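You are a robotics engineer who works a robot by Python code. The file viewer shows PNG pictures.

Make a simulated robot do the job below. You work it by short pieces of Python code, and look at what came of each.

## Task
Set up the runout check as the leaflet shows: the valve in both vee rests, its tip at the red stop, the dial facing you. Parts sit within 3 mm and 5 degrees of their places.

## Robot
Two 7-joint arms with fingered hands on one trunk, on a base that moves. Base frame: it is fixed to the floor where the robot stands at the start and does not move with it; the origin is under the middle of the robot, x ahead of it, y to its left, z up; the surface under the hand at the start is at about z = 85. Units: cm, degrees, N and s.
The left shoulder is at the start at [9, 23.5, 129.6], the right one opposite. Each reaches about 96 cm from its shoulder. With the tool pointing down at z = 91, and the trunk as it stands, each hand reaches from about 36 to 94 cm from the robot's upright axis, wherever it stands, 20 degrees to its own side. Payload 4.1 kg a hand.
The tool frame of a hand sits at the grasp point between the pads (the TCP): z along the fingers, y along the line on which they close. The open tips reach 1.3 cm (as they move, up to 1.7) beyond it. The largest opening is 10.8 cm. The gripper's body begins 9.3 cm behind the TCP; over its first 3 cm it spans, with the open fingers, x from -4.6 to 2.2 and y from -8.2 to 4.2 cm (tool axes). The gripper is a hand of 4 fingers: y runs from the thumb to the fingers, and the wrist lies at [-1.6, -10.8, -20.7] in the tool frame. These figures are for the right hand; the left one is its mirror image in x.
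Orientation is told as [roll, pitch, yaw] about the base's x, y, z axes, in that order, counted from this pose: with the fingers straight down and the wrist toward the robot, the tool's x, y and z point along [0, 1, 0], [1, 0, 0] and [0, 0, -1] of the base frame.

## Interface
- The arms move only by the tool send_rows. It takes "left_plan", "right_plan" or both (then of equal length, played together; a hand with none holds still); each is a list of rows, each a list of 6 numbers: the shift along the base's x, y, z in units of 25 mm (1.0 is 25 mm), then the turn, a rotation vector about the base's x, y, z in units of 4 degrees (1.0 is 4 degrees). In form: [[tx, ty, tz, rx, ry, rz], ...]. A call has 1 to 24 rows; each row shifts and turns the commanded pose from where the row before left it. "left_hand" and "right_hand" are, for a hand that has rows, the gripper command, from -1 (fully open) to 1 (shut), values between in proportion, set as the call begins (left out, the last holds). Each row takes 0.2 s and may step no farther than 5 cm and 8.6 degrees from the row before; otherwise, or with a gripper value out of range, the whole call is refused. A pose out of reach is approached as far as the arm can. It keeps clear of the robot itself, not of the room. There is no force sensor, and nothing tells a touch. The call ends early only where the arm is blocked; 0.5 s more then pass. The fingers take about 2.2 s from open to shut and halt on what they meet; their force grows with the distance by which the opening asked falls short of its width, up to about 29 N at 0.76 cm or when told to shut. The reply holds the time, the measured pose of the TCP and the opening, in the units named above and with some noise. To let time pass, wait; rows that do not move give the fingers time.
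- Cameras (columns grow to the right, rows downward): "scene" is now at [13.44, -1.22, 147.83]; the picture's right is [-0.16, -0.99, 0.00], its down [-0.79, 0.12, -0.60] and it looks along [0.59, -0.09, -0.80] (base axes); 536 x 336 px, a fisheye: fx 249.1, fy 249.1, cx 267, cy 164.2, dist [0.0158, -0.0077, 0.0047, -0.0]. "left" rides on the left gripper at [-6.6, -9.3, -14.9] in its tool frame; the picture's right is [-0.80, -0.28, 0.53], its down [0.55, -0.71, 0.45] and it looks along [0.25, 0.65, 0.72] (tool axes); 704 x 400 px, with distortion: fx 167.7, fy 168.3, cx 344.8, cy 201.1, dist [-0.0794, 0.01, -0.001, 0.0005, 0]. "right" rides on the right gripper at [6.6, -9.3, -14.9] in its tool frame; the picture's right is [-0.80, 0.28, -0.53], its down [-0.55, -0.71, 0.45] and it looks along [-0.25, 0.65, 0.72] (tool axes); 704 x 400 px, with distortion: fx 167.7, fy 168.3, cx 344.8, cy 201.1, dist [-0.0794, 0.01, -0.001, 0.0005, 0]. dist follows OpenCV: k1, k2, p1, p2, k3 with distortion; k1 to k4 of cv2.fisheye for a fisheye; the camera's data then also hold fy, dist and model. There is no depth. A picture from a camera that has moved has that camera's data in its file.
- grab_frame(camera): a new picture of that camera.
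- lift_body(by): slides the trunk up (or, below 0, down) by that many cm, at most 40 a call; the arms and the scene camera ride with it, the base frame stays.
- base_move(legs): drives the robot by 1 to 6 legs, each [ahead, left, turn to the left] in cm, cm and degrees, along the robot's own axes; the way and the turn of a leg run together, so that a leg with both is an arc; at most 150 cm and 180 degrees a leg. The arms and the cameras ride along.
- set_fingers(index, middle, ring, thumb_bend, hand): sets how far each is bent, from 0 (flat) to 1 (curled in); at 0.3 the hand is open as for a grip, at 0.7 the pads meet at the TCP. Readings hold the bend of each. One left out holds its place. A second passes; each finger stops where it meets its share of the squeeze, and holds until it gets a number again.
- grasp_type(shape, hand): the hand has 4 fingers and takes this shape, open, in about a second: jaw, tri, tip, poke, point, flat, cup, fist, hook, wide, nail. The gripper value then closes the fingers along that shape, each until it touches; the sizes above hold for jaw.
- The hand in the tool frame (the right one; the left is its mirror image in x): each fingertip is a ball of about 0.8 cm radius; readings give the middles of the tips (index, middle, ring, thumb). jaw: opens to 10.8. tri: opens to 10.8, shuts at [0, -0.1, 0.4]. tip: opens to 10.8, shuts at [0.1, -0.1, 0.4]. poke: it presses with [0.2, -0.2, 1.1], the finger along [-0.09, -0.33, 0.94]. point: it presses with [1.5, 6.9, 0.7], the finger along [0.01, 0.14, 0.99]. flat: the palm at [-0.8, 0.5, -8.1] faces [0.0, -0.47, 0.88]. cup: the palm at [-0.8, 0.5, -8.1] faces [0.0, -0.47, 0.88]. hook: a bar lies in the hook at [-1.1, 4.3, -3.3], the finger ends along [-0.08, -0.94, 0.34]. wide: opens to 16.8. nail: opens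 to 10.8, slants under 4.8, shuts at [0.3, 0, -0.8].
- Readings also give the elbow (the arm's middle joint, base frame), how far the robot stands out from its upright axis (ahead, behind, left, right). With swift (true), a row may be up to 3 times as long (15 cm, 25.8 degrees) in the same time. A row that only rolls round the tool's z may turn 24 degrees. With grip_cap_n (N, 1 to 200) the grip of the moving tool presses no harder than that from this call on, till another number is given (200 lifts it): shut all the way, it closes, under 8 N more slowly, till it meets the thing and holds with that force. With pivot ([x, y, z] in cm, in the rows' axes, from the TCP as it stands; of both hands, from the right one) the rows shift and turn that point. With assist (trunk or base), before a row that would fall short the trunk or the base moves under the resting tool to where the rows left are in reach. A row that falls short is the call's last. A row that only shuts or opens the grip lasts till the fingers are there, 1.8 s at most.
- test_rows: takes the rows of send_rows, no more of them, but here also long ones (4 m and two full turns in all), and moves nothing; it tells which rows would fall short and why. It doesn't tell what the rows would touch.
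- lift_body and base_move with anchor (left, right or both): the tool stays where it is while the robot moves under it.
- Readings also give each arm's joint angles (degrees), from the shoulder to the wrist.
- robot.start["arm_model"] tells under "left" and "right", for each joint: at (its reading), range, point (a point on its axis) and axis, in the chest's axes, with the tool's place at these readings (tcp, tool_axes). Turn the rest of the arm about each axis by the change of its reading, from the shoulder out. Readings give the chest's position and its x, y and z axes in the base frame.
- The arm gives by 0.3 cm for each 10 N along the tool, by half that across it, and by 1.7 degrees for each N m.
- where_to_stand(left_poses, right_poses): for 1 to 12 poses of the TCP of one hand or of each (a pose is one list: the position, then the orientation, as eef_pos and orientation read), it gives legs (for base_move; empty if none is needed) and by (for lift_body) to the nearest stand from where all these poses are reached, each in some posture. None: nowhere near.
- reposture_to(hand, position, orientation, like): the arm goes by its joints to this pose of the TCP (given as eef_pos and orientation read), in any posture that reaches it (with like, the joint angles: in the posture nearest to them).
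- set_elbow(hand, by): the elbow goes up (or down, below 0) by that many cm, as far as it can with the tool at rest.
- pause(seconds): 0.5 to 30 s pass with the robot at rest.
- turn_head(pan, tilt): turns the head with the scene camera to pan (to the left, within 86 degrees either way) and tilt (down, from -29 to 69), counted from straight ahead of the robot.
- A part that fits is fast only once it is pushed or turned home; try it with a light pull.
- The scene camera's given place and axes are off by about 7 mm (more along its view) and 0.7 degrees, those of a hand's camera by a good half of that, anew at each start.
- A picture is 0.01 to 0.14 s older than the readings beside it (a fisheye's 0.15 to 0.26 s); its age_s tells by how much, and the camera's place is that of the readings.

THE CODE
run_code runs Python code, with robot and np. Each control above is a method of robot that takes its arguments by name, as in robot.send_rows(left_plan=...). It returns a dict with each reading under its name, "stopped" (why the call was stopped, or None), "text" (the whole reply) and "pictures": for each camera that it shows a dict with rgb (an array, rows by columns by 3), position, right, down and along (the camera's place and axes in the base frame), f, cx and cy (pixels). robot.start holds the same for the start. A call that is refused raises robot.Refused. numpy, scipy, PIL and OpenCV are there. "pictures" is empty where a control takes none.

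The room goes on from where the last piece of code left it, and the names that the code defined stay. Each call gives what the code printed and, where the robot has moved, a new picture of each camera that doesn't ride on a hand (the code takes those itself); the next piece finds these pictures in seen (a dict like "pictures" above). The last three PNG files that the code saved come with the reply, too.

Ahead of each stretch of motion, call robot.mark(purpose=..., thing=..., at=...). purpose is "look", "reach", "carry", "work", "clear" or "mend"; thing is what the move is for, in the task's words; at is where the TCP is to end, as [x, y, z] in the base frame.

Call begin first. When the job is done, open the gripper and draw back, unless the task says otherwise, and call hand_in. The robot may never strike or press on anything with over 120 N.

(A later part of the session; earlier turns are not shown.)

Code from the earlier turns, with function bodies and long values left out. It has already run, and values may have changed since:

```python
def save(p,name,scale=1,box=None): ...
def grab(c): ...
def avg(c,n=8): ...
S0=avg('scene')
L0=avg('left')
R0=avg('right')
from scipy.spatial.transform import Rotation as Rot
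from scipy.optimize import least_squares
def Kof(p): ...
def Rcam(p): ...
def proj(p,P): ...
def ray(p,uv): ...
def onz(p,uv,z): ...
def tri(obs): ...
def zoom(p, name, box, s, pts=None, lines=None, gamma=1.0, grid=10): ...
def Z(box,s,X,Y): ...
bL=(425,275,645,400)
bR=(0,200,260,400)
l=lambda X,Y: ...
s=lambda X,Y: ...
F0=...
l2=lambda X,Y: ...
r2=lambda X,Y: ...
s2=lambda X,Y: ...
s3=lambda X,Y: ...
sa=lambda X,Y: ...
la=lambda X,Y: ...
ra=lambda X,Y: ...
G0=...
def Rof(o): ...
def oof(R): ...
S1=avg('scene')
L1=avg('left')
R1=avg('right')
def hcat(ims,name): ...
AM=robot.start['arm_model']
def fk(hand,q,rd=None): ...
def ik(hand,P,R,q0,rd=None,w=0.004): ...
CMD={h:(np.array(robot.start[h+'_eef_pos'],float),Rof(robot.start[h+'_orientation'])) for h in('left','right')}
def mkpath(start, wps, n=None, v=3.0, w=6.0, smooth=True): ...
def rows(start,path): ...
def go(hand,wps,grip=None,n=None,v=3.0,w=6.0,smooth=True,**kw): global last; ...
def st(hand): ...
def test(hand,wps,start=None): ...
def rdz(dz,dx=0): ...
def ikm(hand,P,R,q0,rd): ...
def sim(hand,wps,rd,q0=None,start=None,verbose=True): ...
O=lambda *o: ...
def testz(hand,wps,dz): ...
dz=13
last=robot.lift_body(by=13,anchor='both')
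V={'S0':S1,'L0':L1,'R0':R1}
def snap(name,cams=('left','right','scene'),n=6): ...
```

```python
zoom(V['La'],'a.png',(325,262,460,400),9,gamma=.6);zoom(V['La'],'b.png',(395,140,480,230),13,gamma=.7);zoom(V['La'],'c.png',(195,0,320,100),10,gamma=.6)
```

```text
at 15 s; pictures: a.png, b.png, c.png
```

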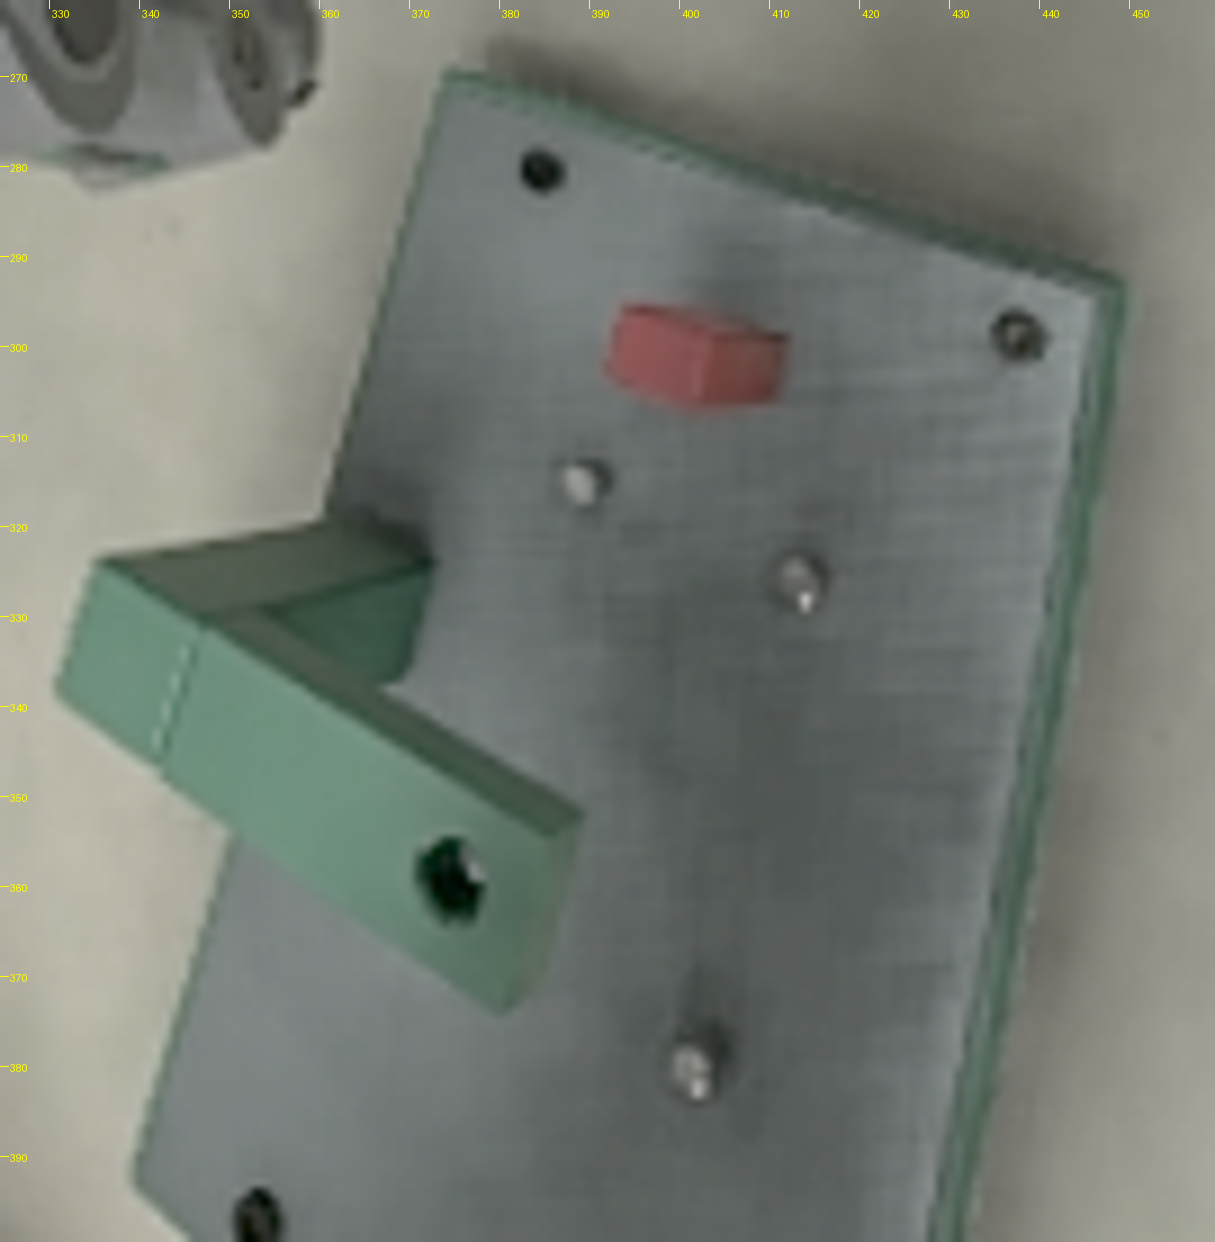

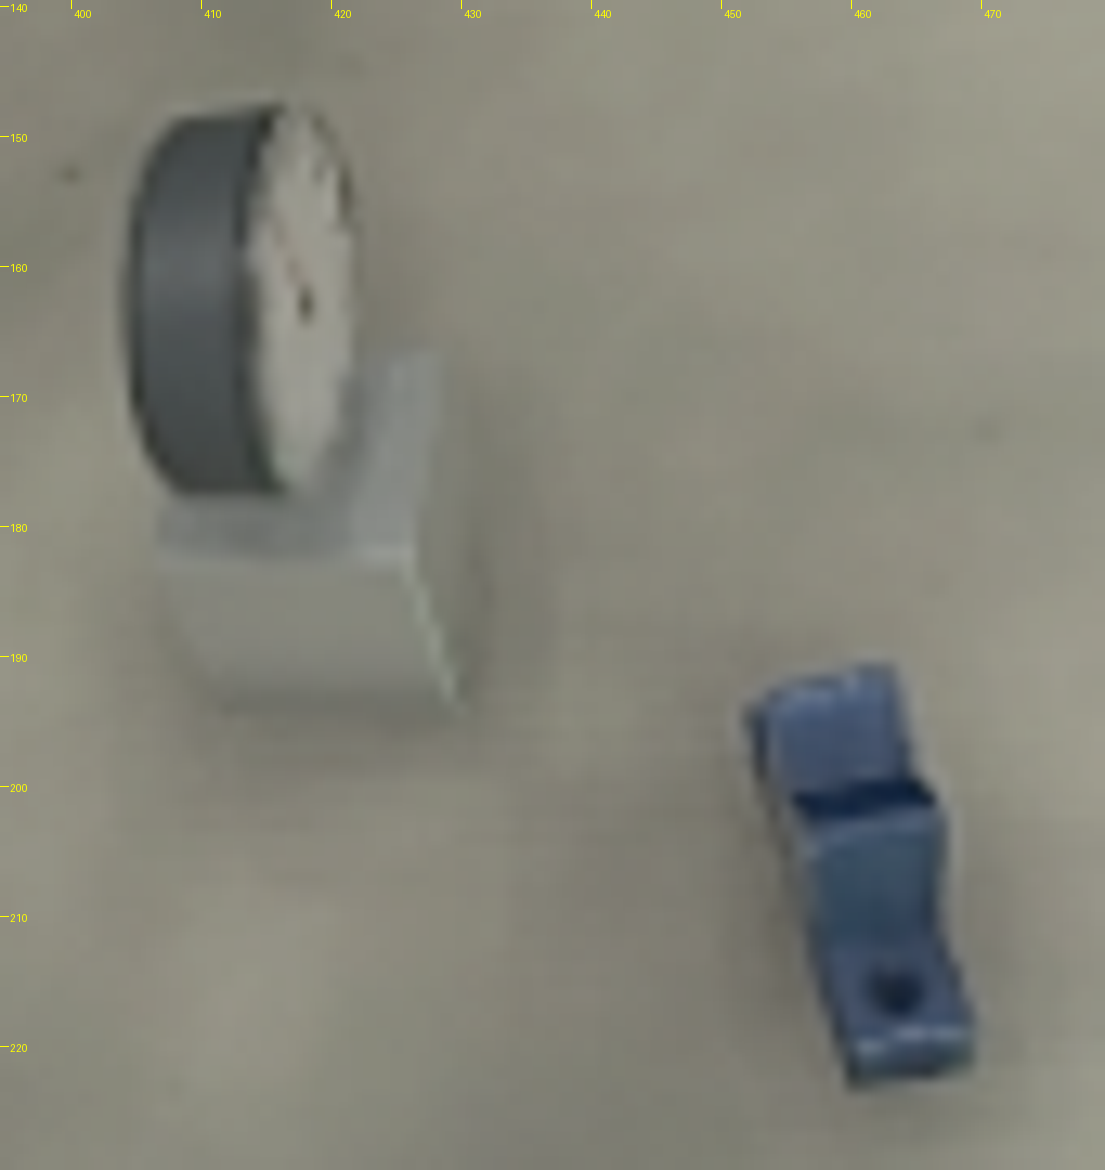

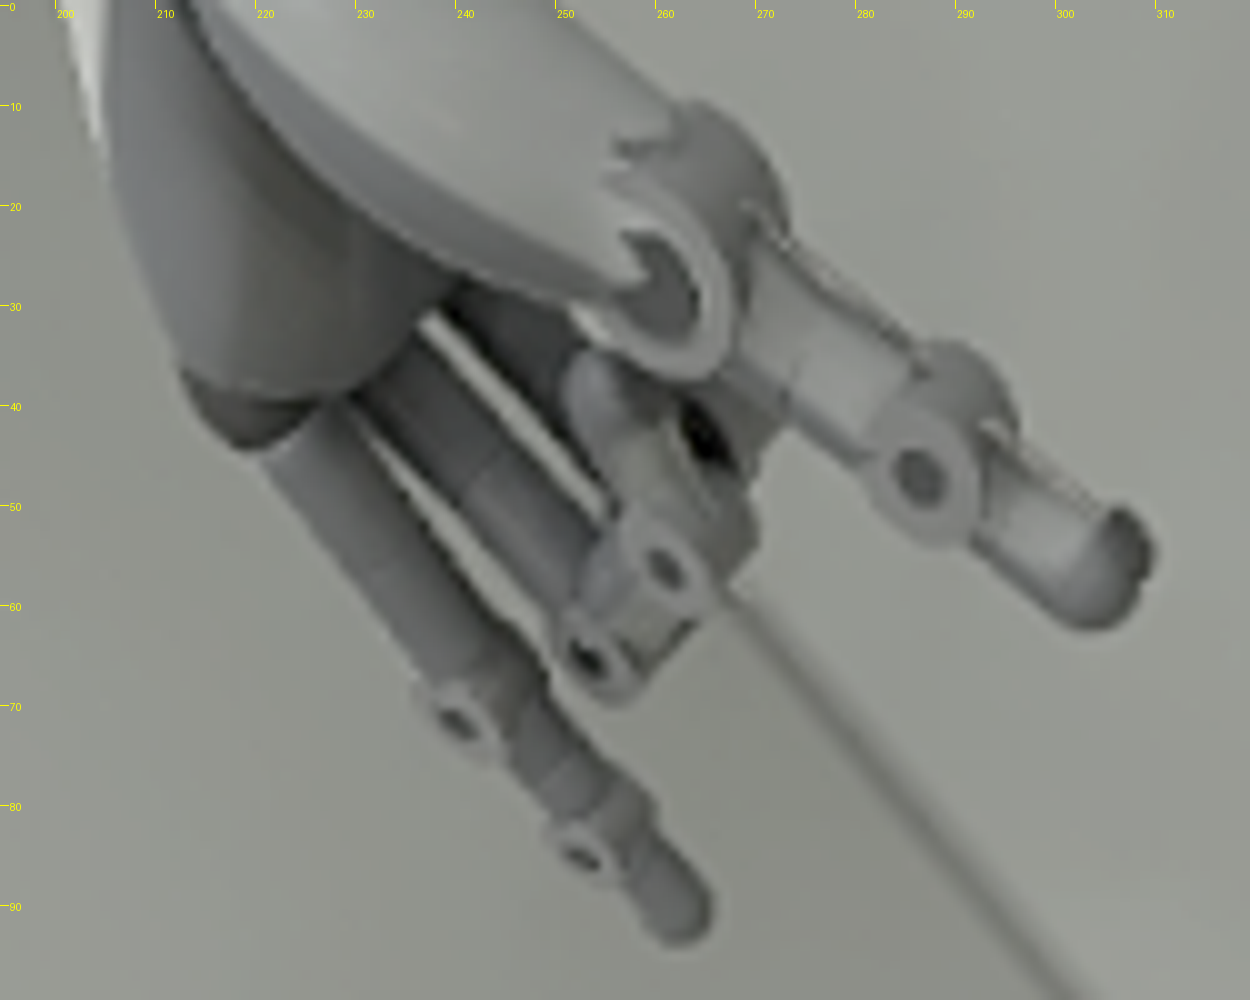

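```python
V['S00'],V['L00'],V['R00']=S0,L0,R0
OBS={}
def add(name,view,uv,sig=0.4): OBS.setdefault(name,{})[view]=(np.array(uv,float),sig)
def vname(p): return [k for k,v in V.items() if v is p][0]
for k,o in list(F0.items())+[(k,G0[k]) for k in('vtip','vhead','v1hole','v2holeR','leafBack','sign')]:
    if k in('cornerFR','pinFRt'): continue
    for p,uv in o: add(k,vname(p),uv,0.35 if k.startswith('screw') or k=='hole' else 0.7)
def addz(view,box,s,d,sig=0.4):
    for k,xy in d.items(): add(k,view,Z(box,s,*xy),sig)
addz('La',(325,262),9,dict(screwFR=(542,171),screwNR=(1018,335),screwFL=(258,1218),hole=(450,881),armNL=(502,1018),armNR=(552,836),armNRb=(586,815),redFR=(622,305),redFL=(606,367),redNR=(712,335),redNL=(697,410),armFR=(101,558),armFL=(54,688),redNRb=(790,336),redNLb=(776,402),postNRb=(437,562),pinNLt=(690,1085),pinNRt=(795,592),pinFRt=(576,490)))
addz('L00',bL,7,dict(armFR=(540,259),armFL=(455,300),redNR=(1105,506),redNL=(1045,526),pinNLt=(570,692),pinNRt=(889,587),pinFRt=(730,390),pinFLt=(446,505)))
addz('R00',bR,6,dict(redNRb=(298,725),pinFRt=(212,552),postNRb=(325,382)),0.8)
addz('La',(395,140),13,dict(v2holeL=(895,991),dialhub=(305,303),holdNL=(460,715),holdNLt=(412,552),holdNRt=(440,355)),0.5)
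addz('S00',(290,160),14,dict(v2holeL=(192,892),dialhub=(503,313),holdNL=(358,598),holdNLt=(375,485),holdNRt=(572,455)),0.6)
add('vtip','La',Z((0,0),2,468,597),0.8);add('vhead','La',Z((0,0),2,557,602),0.8)
KNOWN={}
def tipw(hand,i,rd): return np.array(rd[hand+'_eef_pos'])+Rof(rd[hand+'_orientation'])@np.array(rd[hand+'_fingertips'][i])
KNOWN['rIdx']=(tipw('right',0,last),0.12);add('rIdx','La',Z((195,0),10,676,908),0.6)
KNOWN['rTh']=(tipw('right',3,last),0.12);add('rTh','La',Z((195,0),10,1095,582),0.8)
CAL={c:np.zeros(6) for c in 'LRS'}
def cor(p,c):
    if isinstance(c,str): c=CAL[c]
    R=Rcam(p);q=dict(p);q['position']=p['position']+R@c[:3];R2=R@Rot.from_rotvec(np.radians(c[3:])).as_matrix()
    q['right'],q['down'],q['along']=R2.T;return q
C=lambda v:cor(V[v],v[0])
PT={}
def BA(show=True,extra=None):
    names=[k for k,o in OBS.items() if len(o)>=2 or k in KNOWN]
    X0=[KNOWN[k][0] if k in KNOWN else PT[k] if k in PT else tri([(C(v),uv) for v,(uv,s_) in OBS[k].items()])[0] for k in names]
    views=sorted({v for k in names for v in OBS[k]})
    byv={v:[(i,*OBS[k][v]) for i,k in enumerate(names) if v in OBS[k]] for v in views}
    byv={v:(np.array([a[0] for a in b]),np.array([a[1] for a in b]),np.array([a[2] for a in b])) for v,b in byv.items()}
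    nv=len(views)
    def f(x,rep=False):
        cal=dict(zip('LRS',x[:18].reshape(3,6)));dv=x[18:18+6*nv].reshape(-1,6);X=x[18+6*nv:].reshape(-1,3);res=[]
        for c in 'LRS':
            k=1 if c=='S' else .55;res+=[cal[c][:3]/(0.45*k),cal[c][3:]/(0.45*k)]
        res+=[(dv[:,:3]/0.025).ravel(),(dv[:,3:]/0.04).ravel()]
        for j,v in enumerate(views):
            i,uv,sg=byv[v];e=proj(cor(V[v],cal[v[0]]+dv[j]),X[i])-uv;res.append((e/sg[:,None]).ravel())
            if rep:
                print(v,'rms %.2f'%np.sqrt((e**2).mean()),[(names[a],np.round(b,1).tolist()) for a,b,s_ in zip(i,e,sg) if np.abs(b).max()>2*s_])
        for i,k in enumerate(names):
            if k in KNOWN: res.append((X[i]-KNOWN[k][0])/KNOWN[k][1])
        if extra: res.append(np.array(extra(dict(zip(names,X)))))
        return np.concatenate(res)
    s_=least_squares(f,np.r_[np.concatenate([CAL[c] for c in 'LRS']),np.zeros(6*nv),np.ravel(X0)],loss='soft_l1',f_scale=1.5)
    x=s_.x
    for i,c in enumerate('LRS'): CAL[c]=x[6*i:6*i+6]
    sd=np.sqrt(np.diag(np.linalg.inv(s_.jac.T@s_.jac)))
    PT.update(zip(names,x[18+6*nv:].reshape(-1,3)))
    f(x,True);print(CAL,sd[:18])
    if show:
        for k,d in zip(names,sd[18+6*nv:].reshape(-1,3)): print(k,PT[k],d)
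BA()
```

```text
L00 rms 0.20 []
La rms 0.18 []
R00 rms 0.32 []
S00 rms 0.40 [('v2holeR', [-1.9, -0.1])]
{'L': array([ 0.21, -0.03, -0.23,  0.08,  0.1 ,  0.11]), 'R': array([ 0.46, -0.29, -0.47, -0.07, -0.01,  0.23]), 'S': array([ 0.16,  0.04, -0.21,  0.05, -0.27, -0.69])} [0.11 0.16 0.15 0.19 0.16 0.13 0.28 0.21 0.25 0.21 0.22 0.23 0.29 0.28 0.28 0.24 0.24 0.22]
screwFR [48.59 -0.27 87.69] [0.17 0.16 0.33]
screwFL [48.46 18.72 87.61] [0.16 0.11 0.36]
screwNR [39.59 -0.32 87.79] [0.13 0.16 0.37]
pinFLb [46.05 12.09 87.57] [0.18 0.15 0.48]
pinNLb [42.03 12.01 87.36] [0.16 0.15 0.47]
pinFRb [46.12  4.57 87.44] [0.17 0.16 0.38]
pinNRb [42.12  4.6  87.45] [0.16 0.17 0.45]
hole [44.01  8.34 96.46] [0.14 0.1  0.28]
redFR [44.84  1.08 92.76] [0.15 0.15 0.31]
redFL [44.83  2.09 92.78] [0.15 0.14 0.31]
armNL [42.91  9.37 96.49] [0.13 0.11 0.29]
armNR [42.91  7.24 96.37] [0.14 0.11 0.29]
vtip [77.15 15.27 97.63] [0.38 0.18 0.35]
vhead [76.94 15.16 85.16] [0.4  0.21 0.47]
v1hole [68.45  3.04 86.7 ] [0.31 0.19 0.45]
v2holeR [ 38.84 -18.76  86.42] [0.19 0.29 0.45]
leafBack [68.49 24.14 85.23] [0.31 0.25 0.49]
sign [84.43 -7.49 86.05] [0.5  0.25 0.55]
redNR [43.32  1.03 92.84] [0.14 0.15 0.32]
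redNL [43.28  2.14 92.88] [0.14 0.14 0.32]
armFR [50.63  7.33 96.33] [0.17 0.11 0.27]
armFL [50.63  9.33 96.42] [0.17 0.11 0.27]
redNRb [43.32  1.03 87.49] [0.15 0.16 0.36]
postNRb [48.63  7.29 87.61] [0.18 0.14 0.36]
pinNLt [41.89 12.01 89.04] [0.13 0.11 0.36]
pinNRt [42.01  4.68 89.08] [0.14 0.13 0.36]
pinFRt [45.95  4.67 88.96] [0.16 0.13 0.34]
v2holeL [ 37.62 -14.9   86.88] [0.15 0.31 0.59]
dialhub [ 45.34 -21.76  93.77] [0.24 0.42 0.51]
holdNL [ 44.42 -20.22  84.45] [0.26 0.43 0.74]
holdNLt [ 44.07 -19.57  90.51] [0.24 0.42 0.64]
holdNRt [ 44.45 -23.89  89.52] [0.24 0.45 0.58]
rIdx [ 69.35 -24.84 115.81] [0.12 0.11 0.1 ]
rTh [ 57.13 -25.56 115.84] [0.11 0.11 0.13]
at 15 s; pictures: none, as the robot has not moved
```

```python
go('left',[([39.5,-15,98],O(0,0,-70)),([38.2,-16.8,93.5],O(0,0,-73))])
snap('b')
save(V['Lb'],'a.png',2);zoom(V['Lb'],'b.png',(325,215,425,315),12,gamma=.6)
```

```text
left t 19.3 pos [37.9, -17.0, 93.59] [-0.1, -0.1, -73.0] cmd [ 38.2 -16.8  93.5] [  0.   0. -73.] open 5.1 tips [[-0.06, 3.28, 0.52], [0.93, -0.33, -5.07], [2.78, -0.82, -6.08], [0.24, -3.32, 0.25]] q [45.8, 16.3, -89.2, 109.7, 21.6, -56.9, 38.0] elb [36.07, 28.15, 115.69] chest [0.54, -0.11, 141.28] [-0.38, -0.22, 0.2]
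at 20 s; pictures: scene, a.png, b.png
```

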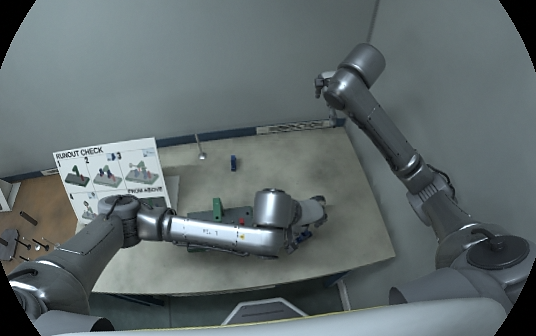

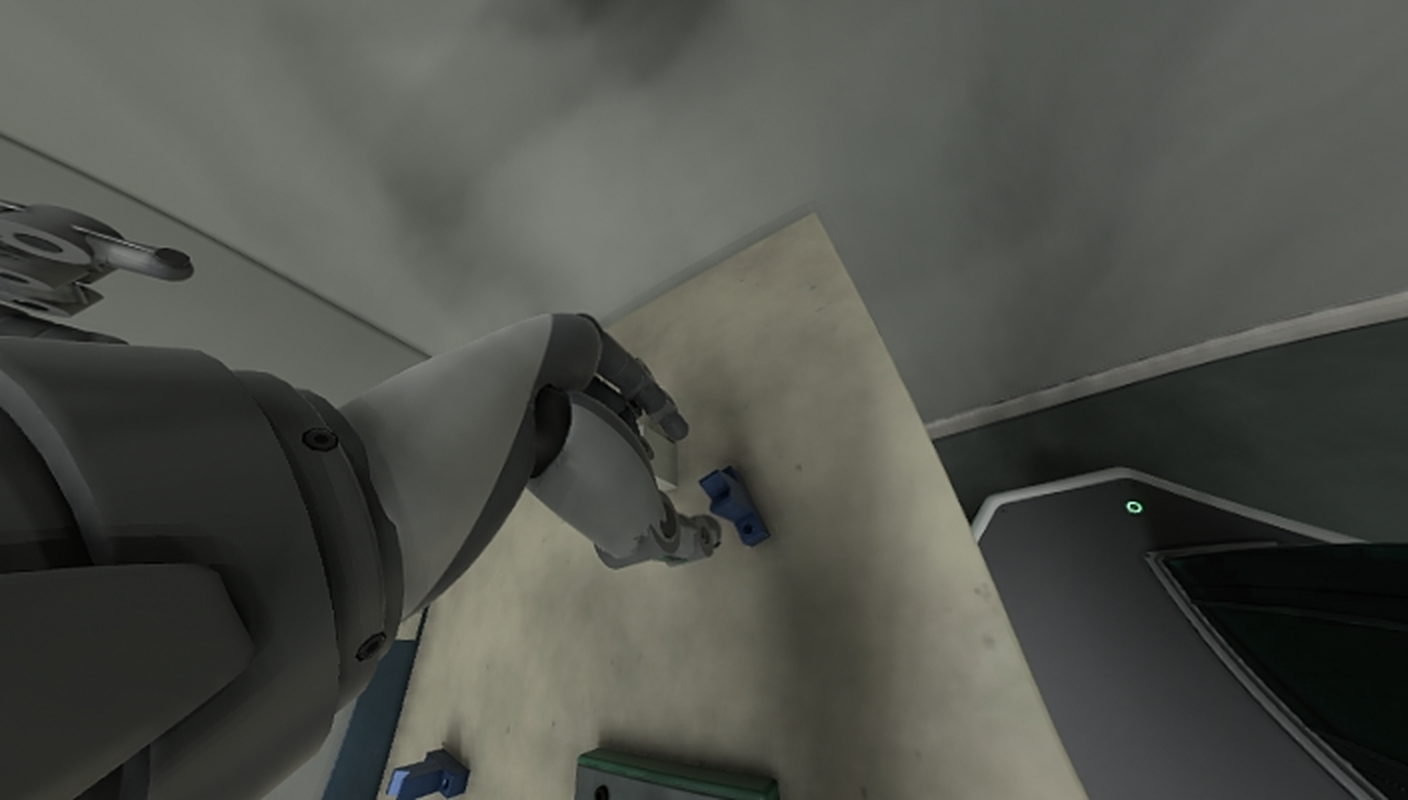

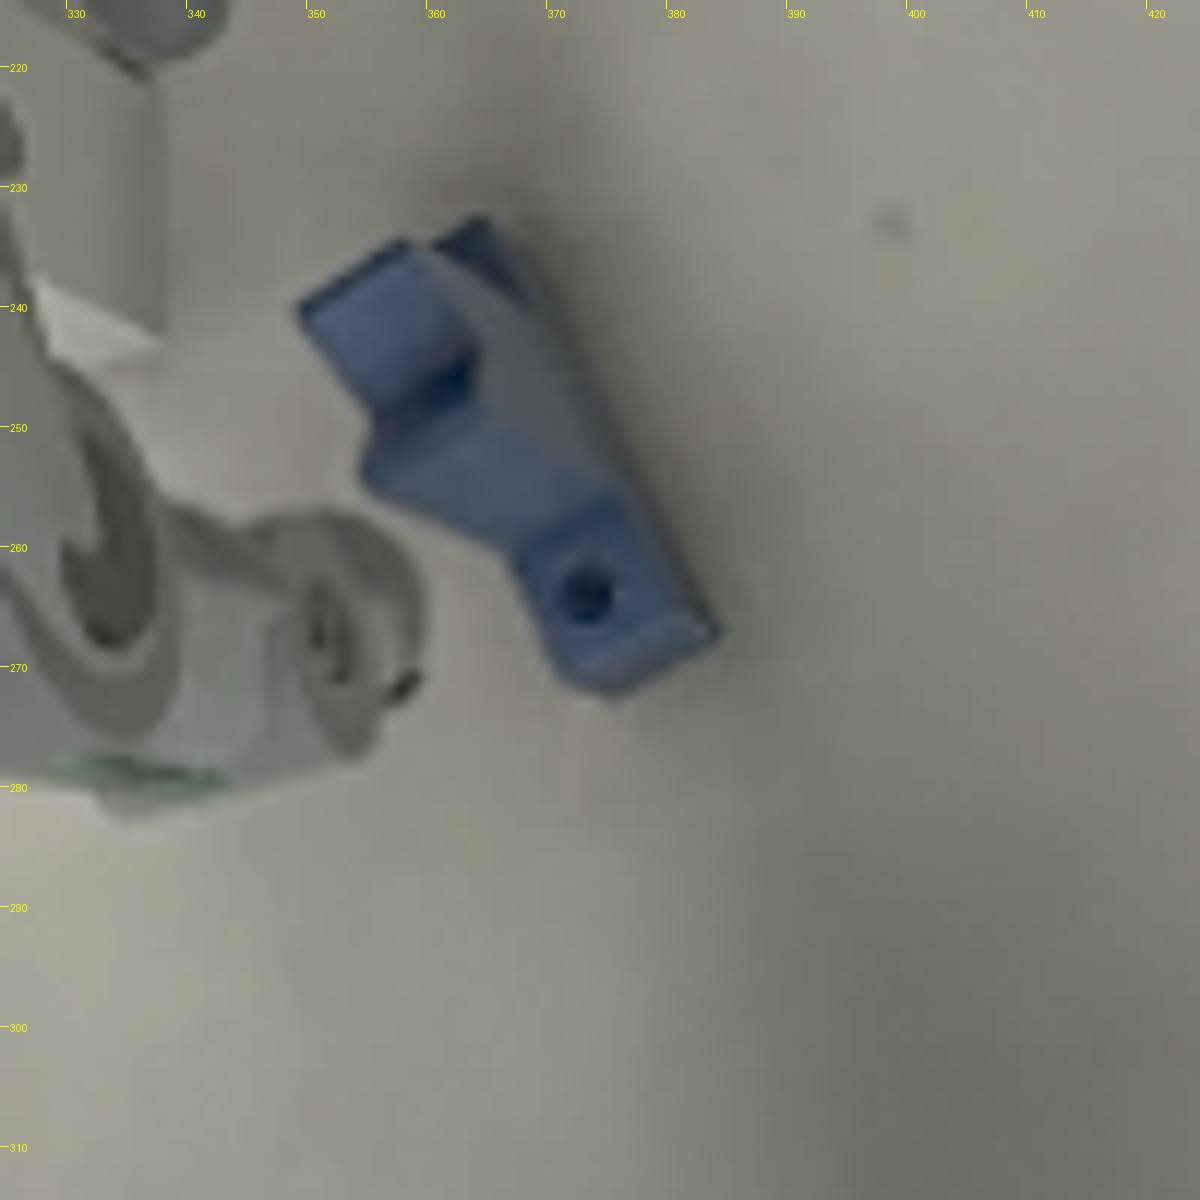

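```python
def sp(view,box,s,d): return [(view,k,np.array(Z(box,s,*xy))) for k,xy in d.items()]
def rp(k,D):
    L,W,hf,T,H=D[:5]
    if k[0]=='h': return np.array([2.0*k[1],0,hf])
    return np.array([{'f':L,'t':T}[k[0]]*k[1],W*k[2],{0:0,1:hf,2:H}[k[3]]])
RO=sp('Lb',(325,215),12,{('f',-1,-1,1):(683,603),('f',-1,-1,0):(724,632),('f',-1,1,1):(560,678),('f',-1,1,0):(615,702),('h',-1):(589,593),('t',-1,-1,1):(618,490),('t',-1,1,1):(508,555),('t',-1,1,2):(360,487),('t',1,1,2):(293,310),('t',1,-1,2):(405,236),('f',1,-1,1):(482,212)})
RO+=sp('La',(395,140),13,{('f',-1,1,0):(850,1090),('f',-1,-1,0):(975,1066),('f',-1,-1,1):(974,1025),('h',-1):(895,991),('t',-1,-1,2):(947,815),('t',1,-1,2):(890,660),('t',1,1,2):(762,690)})
RO+=sp('R00',bR,6,{('h',1):(1046,1170),('f',1,1,0):(1115,1108),('f',-1,1,0):(845,1152)})
RO+=sp('S00',(290,160),14,{('h',-1):(192,892),('f',-1,-1,0):(175,970)})
def Rz(a): return Rot.from_euler('z',a,degrees=True).as_matrix()
def f(x):
    return np.concatenate([(proj(C(v),x[:3]+Rz(x[3])@rp(k,x[4:]))[0]-uv)*(1 if v[0]=='L' else .4) for v,k,uv in RO])
s_=least_squares(f,[38.2,-16.8,85.3,-73,3,.8,1,1.2,3.5]);print(s_.x,np.round(s_.fun,1));X2=s_.x
def restlines(P,R,D):
    L,W,hf,T,H=D[:5];vd=T-0.1
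    prof=[(-L,0),(L,0),(L,hf),(T,hf),(T,H),(0,H-vd),(-T,H),(-T,hf),(-L,hf),(-L,0)]
    ls=[[(u,s*W,w) for u,w in prof] for s in(-1,1)]+[[(u,-W,w),(u,W,w)] for u,w in prof]
    th=np.linspace(0,2*np.pi,17)
    ls+=[np.c_[2*s+.38*np.cos(th),.38*np.sin(th),hf+0*th] for s in(-1,1)]
    return [np.array(l_)@R.T+P for l_ in ls]
ln=restlines(X2[:3],Rz(X2[3]),X2[4:])
hcat([zoom(C('Lb'),None,(340,225,395,280),13,lines=ln,gamma=.6),zoom(C('La'),None,(440,180,480,230),14,lines=ln,gamma=.6)],'a.png')
MNT={}
def tcp_of(p,hand):
    # tool pose from a hand camera's reported pose
    Rm,tm=MNT[hand];R=Rcam(p)@Rm.T;return p['position']-R@tm,R
for h,p in(('left',L0),('right',R0)):
    Rt=Rof(robot.start[h+'_orientation']);Pt=np.array(robot.start[h+'_eef_pos']);print(Rt.T@Rcam(p),Rt.T@(p['position']-Pt))
    MNT[h]=(Rt.T@Rcam(p),Rt.T@(p['position']-Pt))
for v in('La','Lb'): P,R=tcp_of(V[v],'left');print(P,oof(R))
for i in range(4): print(grab('left')['position'])
```

```text
[ 38.25 -16.94  85.04 -70.6    2.72   0.78   1.48   1.15   4.89] [-0.4  0.7  0.1  0.   0.1  0.2 -0.2 -0.4  0.2 -0.5 -0.1 -0.4 -0.2 -0.1  0.2  0.4 -0.3 -0.2 -0.2 -0.3  0.1  0.3  0.2 -0.2 -0.1  0.1  0.3  0.2  0.3
  0.   0.1 -0.   0.2  0.3  0.2  0.3  0.4  0.1 -0.2 -0.3  0.1 -0.2  0.2  0.2  0.1  0.2]
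[[-0.8   0.55  0.25]
 [-0.28 -0.7   0.65]
 [ 0.53  0.45  0.72]] [ -6.47  -9.26 -14.75]
[[-0.8  -0.55 -0.25]
 [ 0.28 -0.71  0.65]
 [-0.53  0.45  0.72]] [  6.88  -9.4  -14.83]
[ 47.93  -3.79 104.97] [ -0.19   0.12 -47.79]
[ 37.88 -16.93  93.62] [ -0.17  -0.08 -72.86]
[ 29.02  -9.94 108.4 ]
[ 29.02  -9.94 108.4 ]
[ 29.02  -9.94 108.4 ]
[ 29.02  -9.94 108.4 ]
at 22 s; pictures: a.png
```

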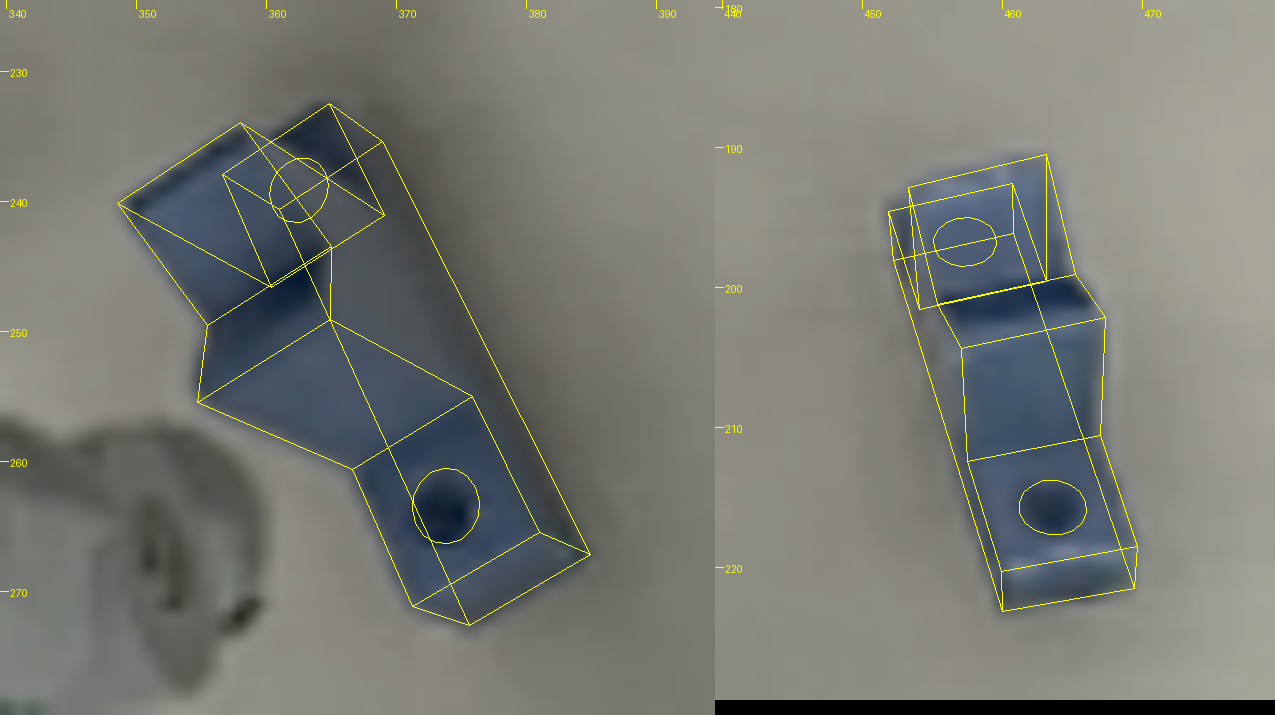

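```python
def ball(p,c,r=0.8):
    d=c-p['position'];d/=np.linalg.norm(d);a=np.cross(d,[0,0,1.]);a/=np.linalg.norm(a);b=np.cross(d,a);th=np.linspace(0,2*np.pi,25)
    return c+r*(np.outer(np.cos(th),a)+np.outer(np.sin(th),b))
def tipsw(view,hand,rd=None):
    rd=rd or last;P,R=tcp_of(V[view],hand);return np.array(rd[hand+'_fingertips'])@R.T+P
T_=tipsw('Lb','left');p=C('Lb')
zoom(p,'a.png',(315,195,375,285),12,lines=[ball(p,T_[0]),ball(p,T_[3])],gamma=.6)
```

```text
at 22 s; pictures: a.png
```

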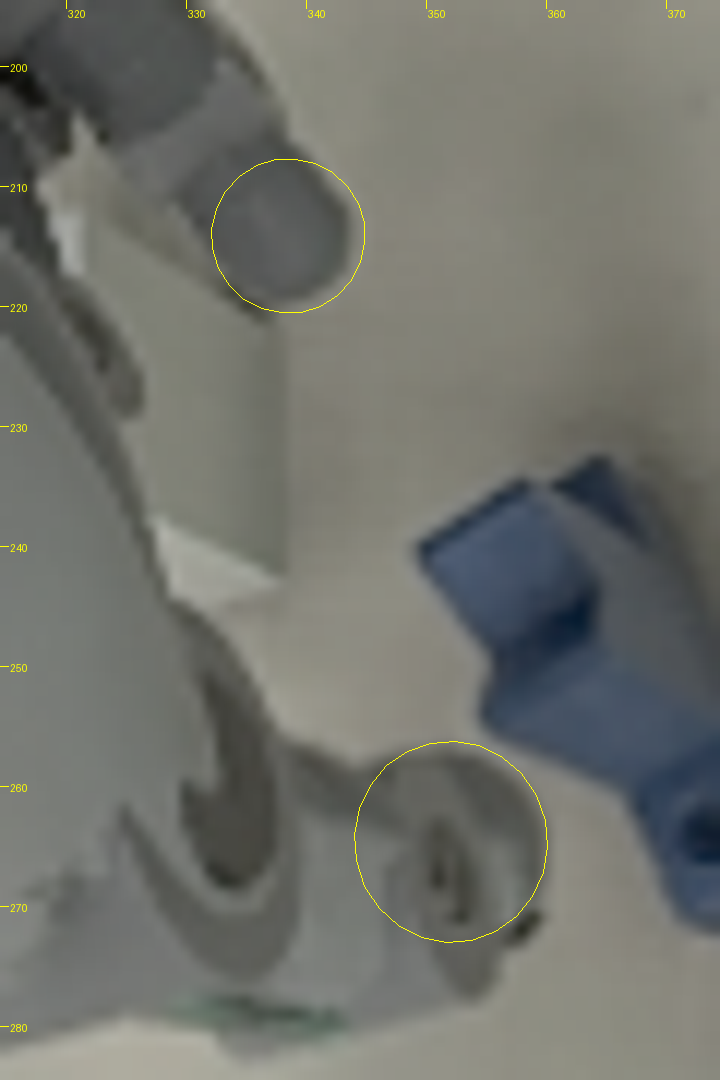

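```python
def meas(hand):
    p=grab(hand);return tcp_of(p,hand)
def sync(hand): CMD[hand]=meas(hand)
sync('left')
go('left',[([38.25,-16.94,91.5],O(0,0,-70.6)),([38.25,-16.94,88.95],O(0,0,-70.6))],v=1.5)
snap('c',('left',))
P,R=meas('left');print(P,oof(R))
T_=tipsw('Lc','left');p=C('Lc')
zoom(p,'a.png',(315,195,385,285),12,lines=ln+[ball(p,T_[0]),ball(p,T_[3])],gamma=.6)
```

```text
left t 25.4 pos [38.45, -17.05, 89.04] [0.3, -0.1, -70.8] cmd [ 38.25 -16.94  88.95] [  0.    0.  -70.6] open 5.1 tips [[-0.06, 3.28, 0.52], [0.93, -0.33, -5.07], [2.78, -0.82, -6.08], [0.24, -3.32, 0.25]] q [41.6, 14.7, -90.2, 102.6, 17.4, -53.0, 37.7] elb [33.84, 27.73, 113.34] chest [0.53, -0.11, 141.28] [-0.38, -0.22, 0.2]
[ 38.43 -16.95  89.14] [  0.43   0.13 -70.59]
at 26 s; pictures: scene, a.png
```

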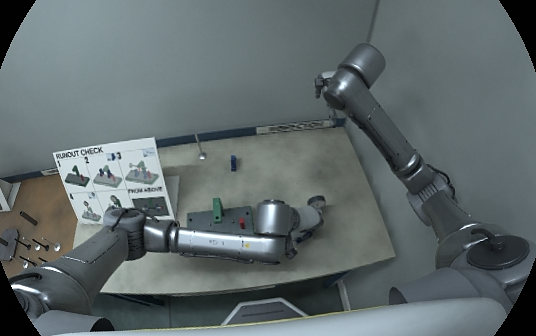

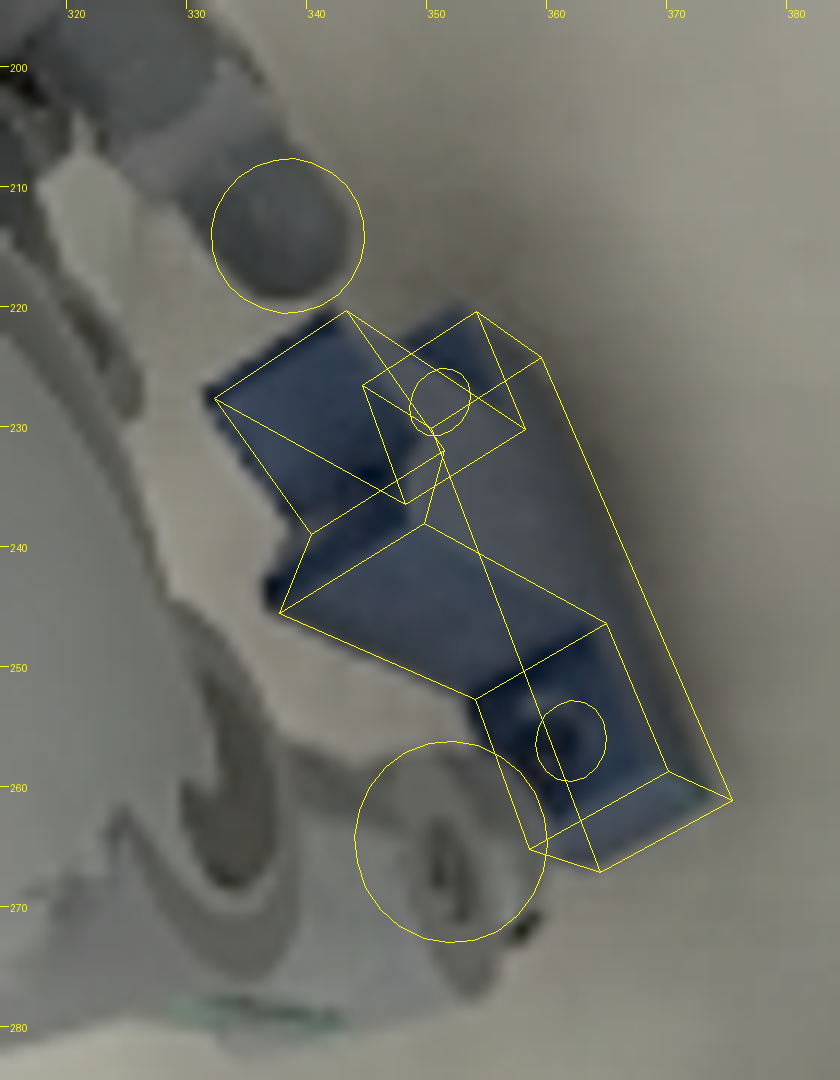

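```python
last=robot.send_rows(left_plan=[[0]*6],left_hand=1,grip_cap_n=20);st('left')
snap('d',('left',))
T_=tipsw('Ld','left');p=C('Ld')
hcat([zoom(V['Lc'],None,(320,205,385,280),12,gamma=.5),zoom(p,None,(320,205,385,280),12,gamma=.5)],'a.png')
```

```text
left t 29.9 pos [38.44, -17.04, 89.04] [0.3, -0.2, -70.8] cmd [ 38.25 -16.94  88.95] [  0.    0.  -70.6] open 1.56 tips [[0.05, 1.35, 0.45], [0.85, -0.43, -5.78], [2.72, -0.74, -6.62], [0.07, -1.91, 0.28]] q [41.6, 14.7, -90.2, 102.6, 17.3, -53.0, 37.7] elb [33.42, 27.63, 113.19] chest [0.53, -0.1, 141.28] [-0.38, -0.22, 0.2]
at 30 s; pictures: scene, a.png
```

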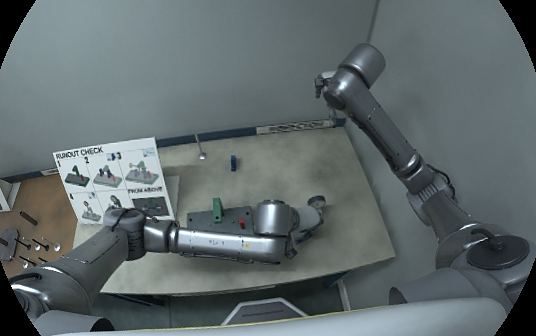

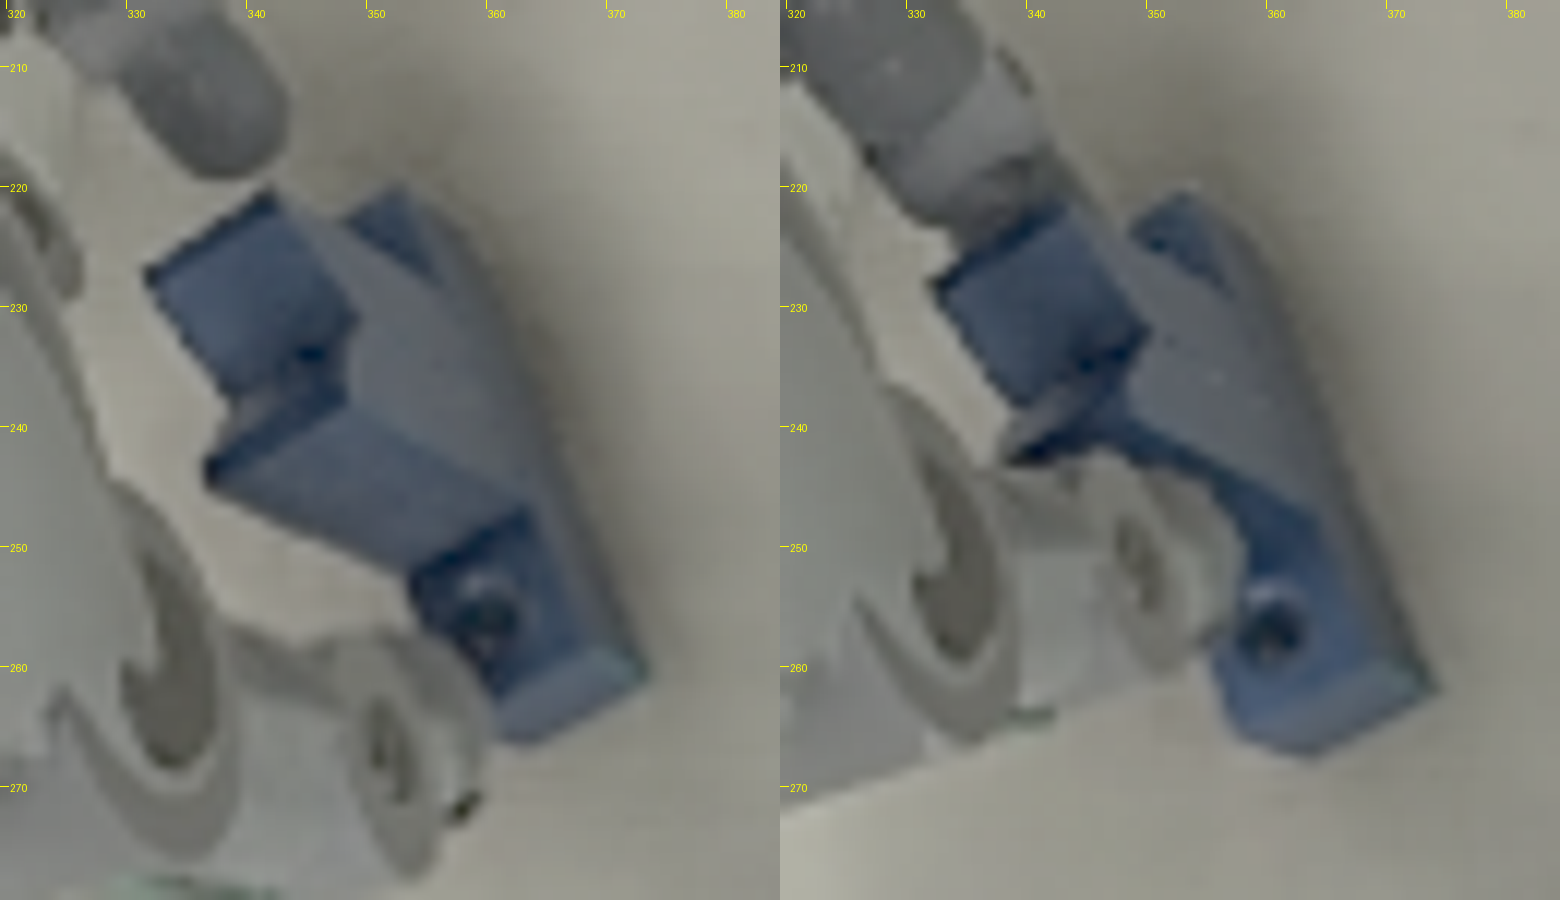

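```python
robot.mark(purpose='carry',thing='near vee rest to the left pins',at=[44.0,12.05,91.45])
wps=[([38.2,-16.7,94],O(0,0,-70.6)),([39.5,-10,100],O(0,0,-55)),([42,3,102.5],O(0,0,-22)),([43.8,12.0,102],O(0,0,-3)),([44,12.4,98.5],O(0,0,0))]
r=test('left',wps)
if 'every row' in r['text']:
    go('left',wps,v=2.6,w=5)
    snap('e')
    save(V['Le'],'a.png',2);zoom(V['Le'],'b.png',(320,200,450,320),10,gamma=.6)
```

```text
every row is in reach
left fingertips at the last pose, as now bent (base frame): [[45.6, 12.5, 98.1], [43.8, 13.4, 104.5], [43.6, 15.2, 105.5], [42.3, 12.6, 98.2]]
left t 35.0 pos [44.06, 12.56, 98.63] [0.1, -0.2, -0.5] cmd [44.  12.4 98.5] [0. 0. 0.] open 1.55 tips [[-0.03, 1.39, 0.49], [0.85, -0.37, -6.31], [2.67, -0.52, -7.06], [0.07, -1.91, 0.28]] q [22.6, 41.3, -70.0, 133.3, -2.8, -92.4, 80.7] elb [22.23, 45.93, 113.6] chest [0.43, -0.02, 141.36] [-0.38, -0.22, 0.2]
at 36 s; pictures: scene, a.png, b.png
```

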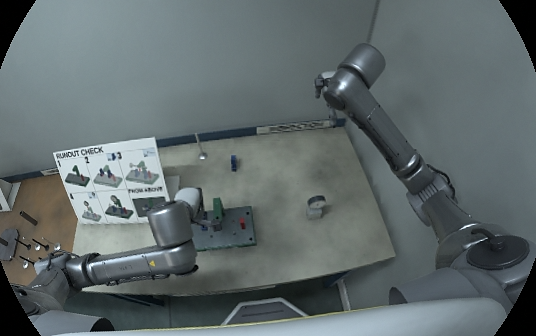

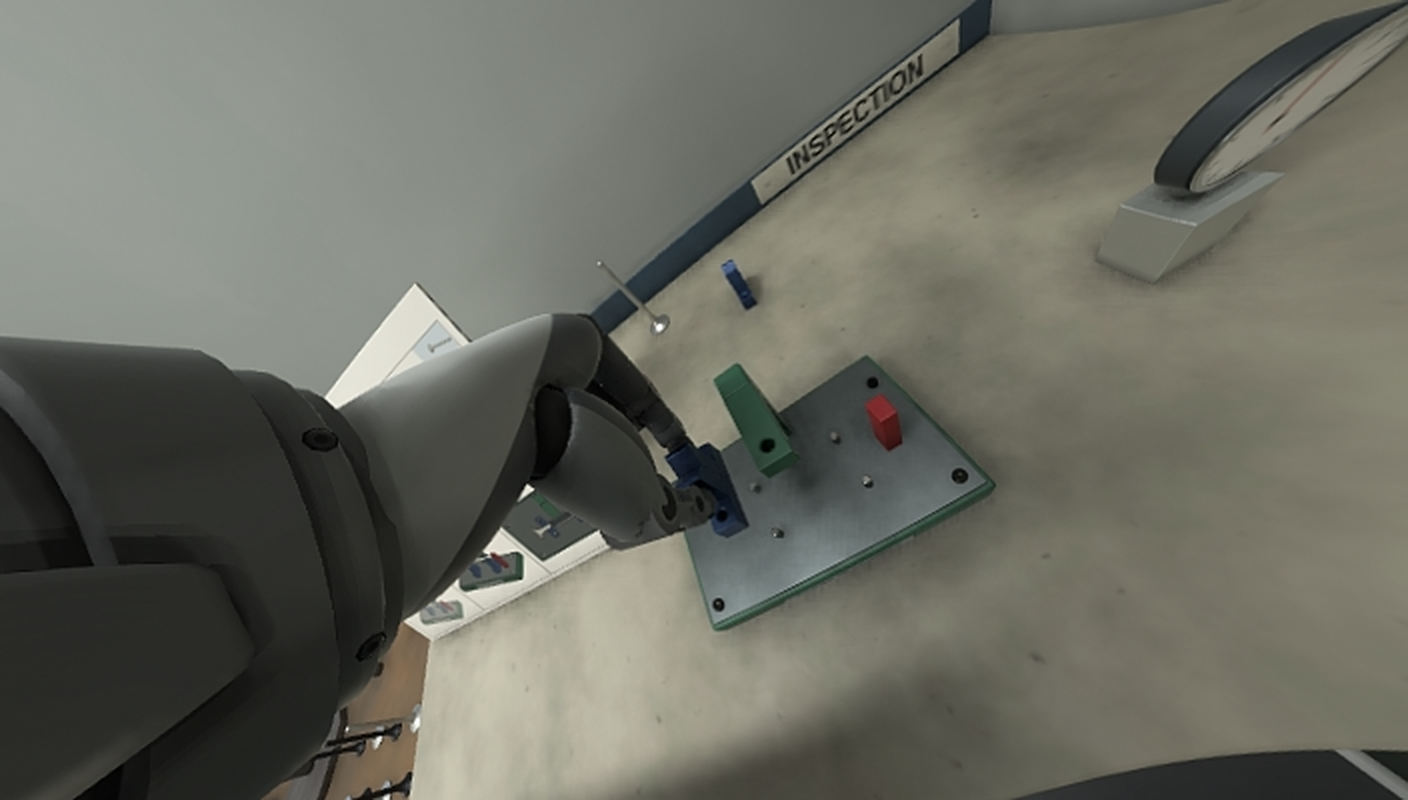

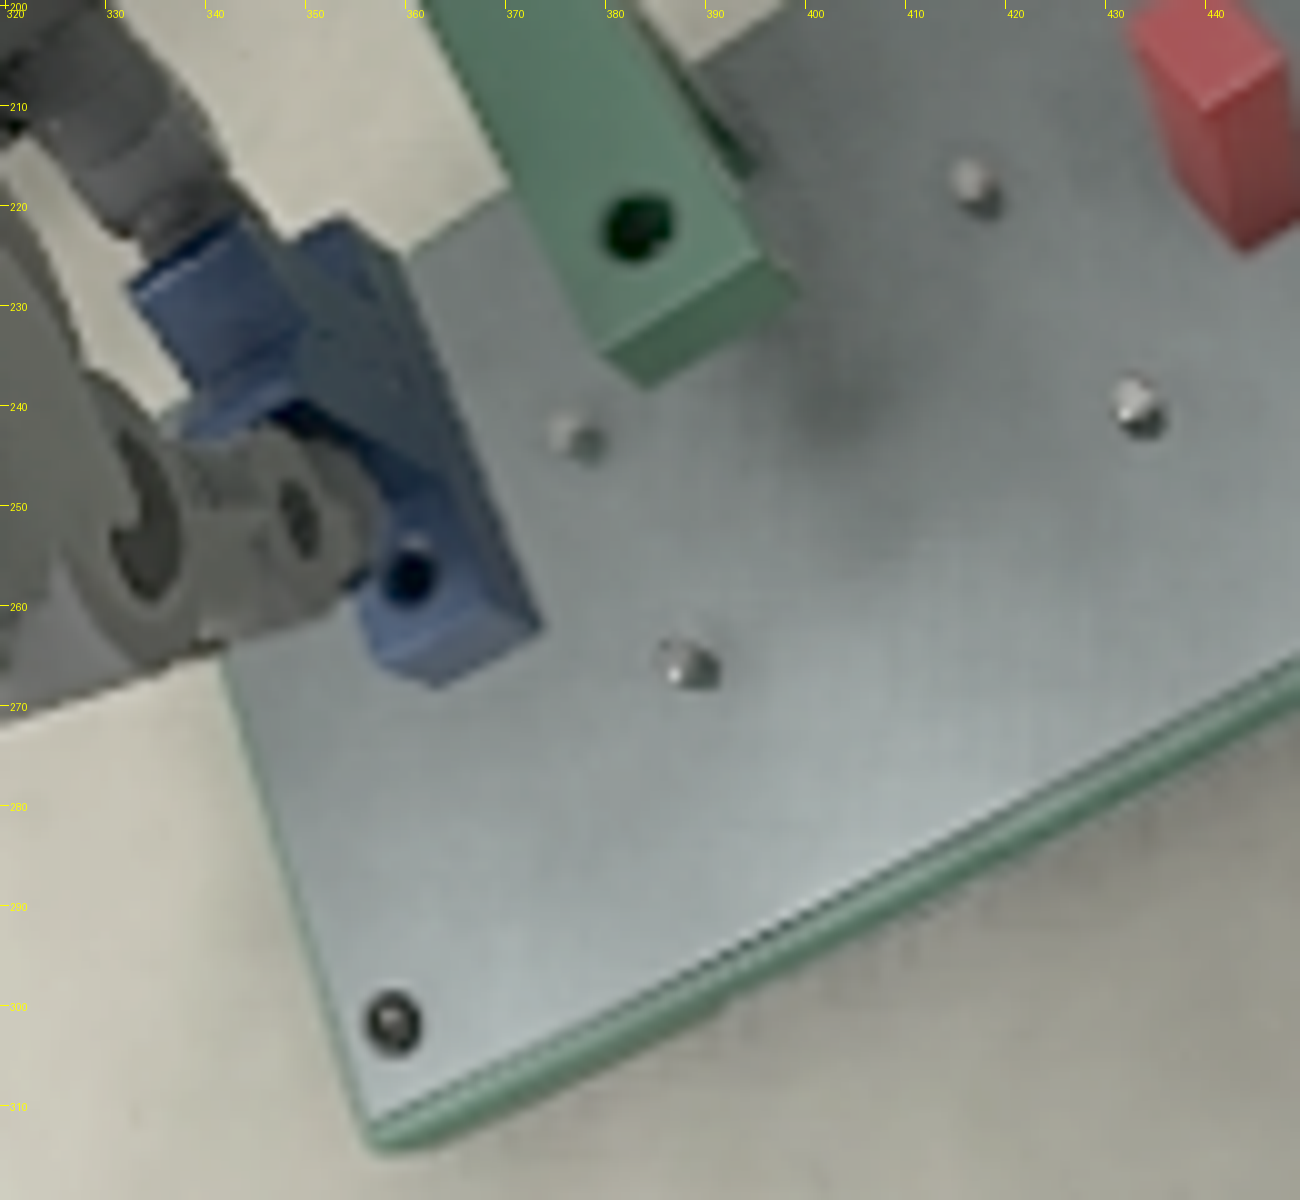

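```python
zoom(V['Le'],'a.png',(350,170,505,260),10,gamma=.7);zoom(V['Le'],'b.png',(326,212,400,276),18,gamma=.6);zoom(V['Le'],'c.png',(290,120,390,175),14,gamma=.7)
```

```text
at 36 s; pictures: a.png, b.png, c.png
```

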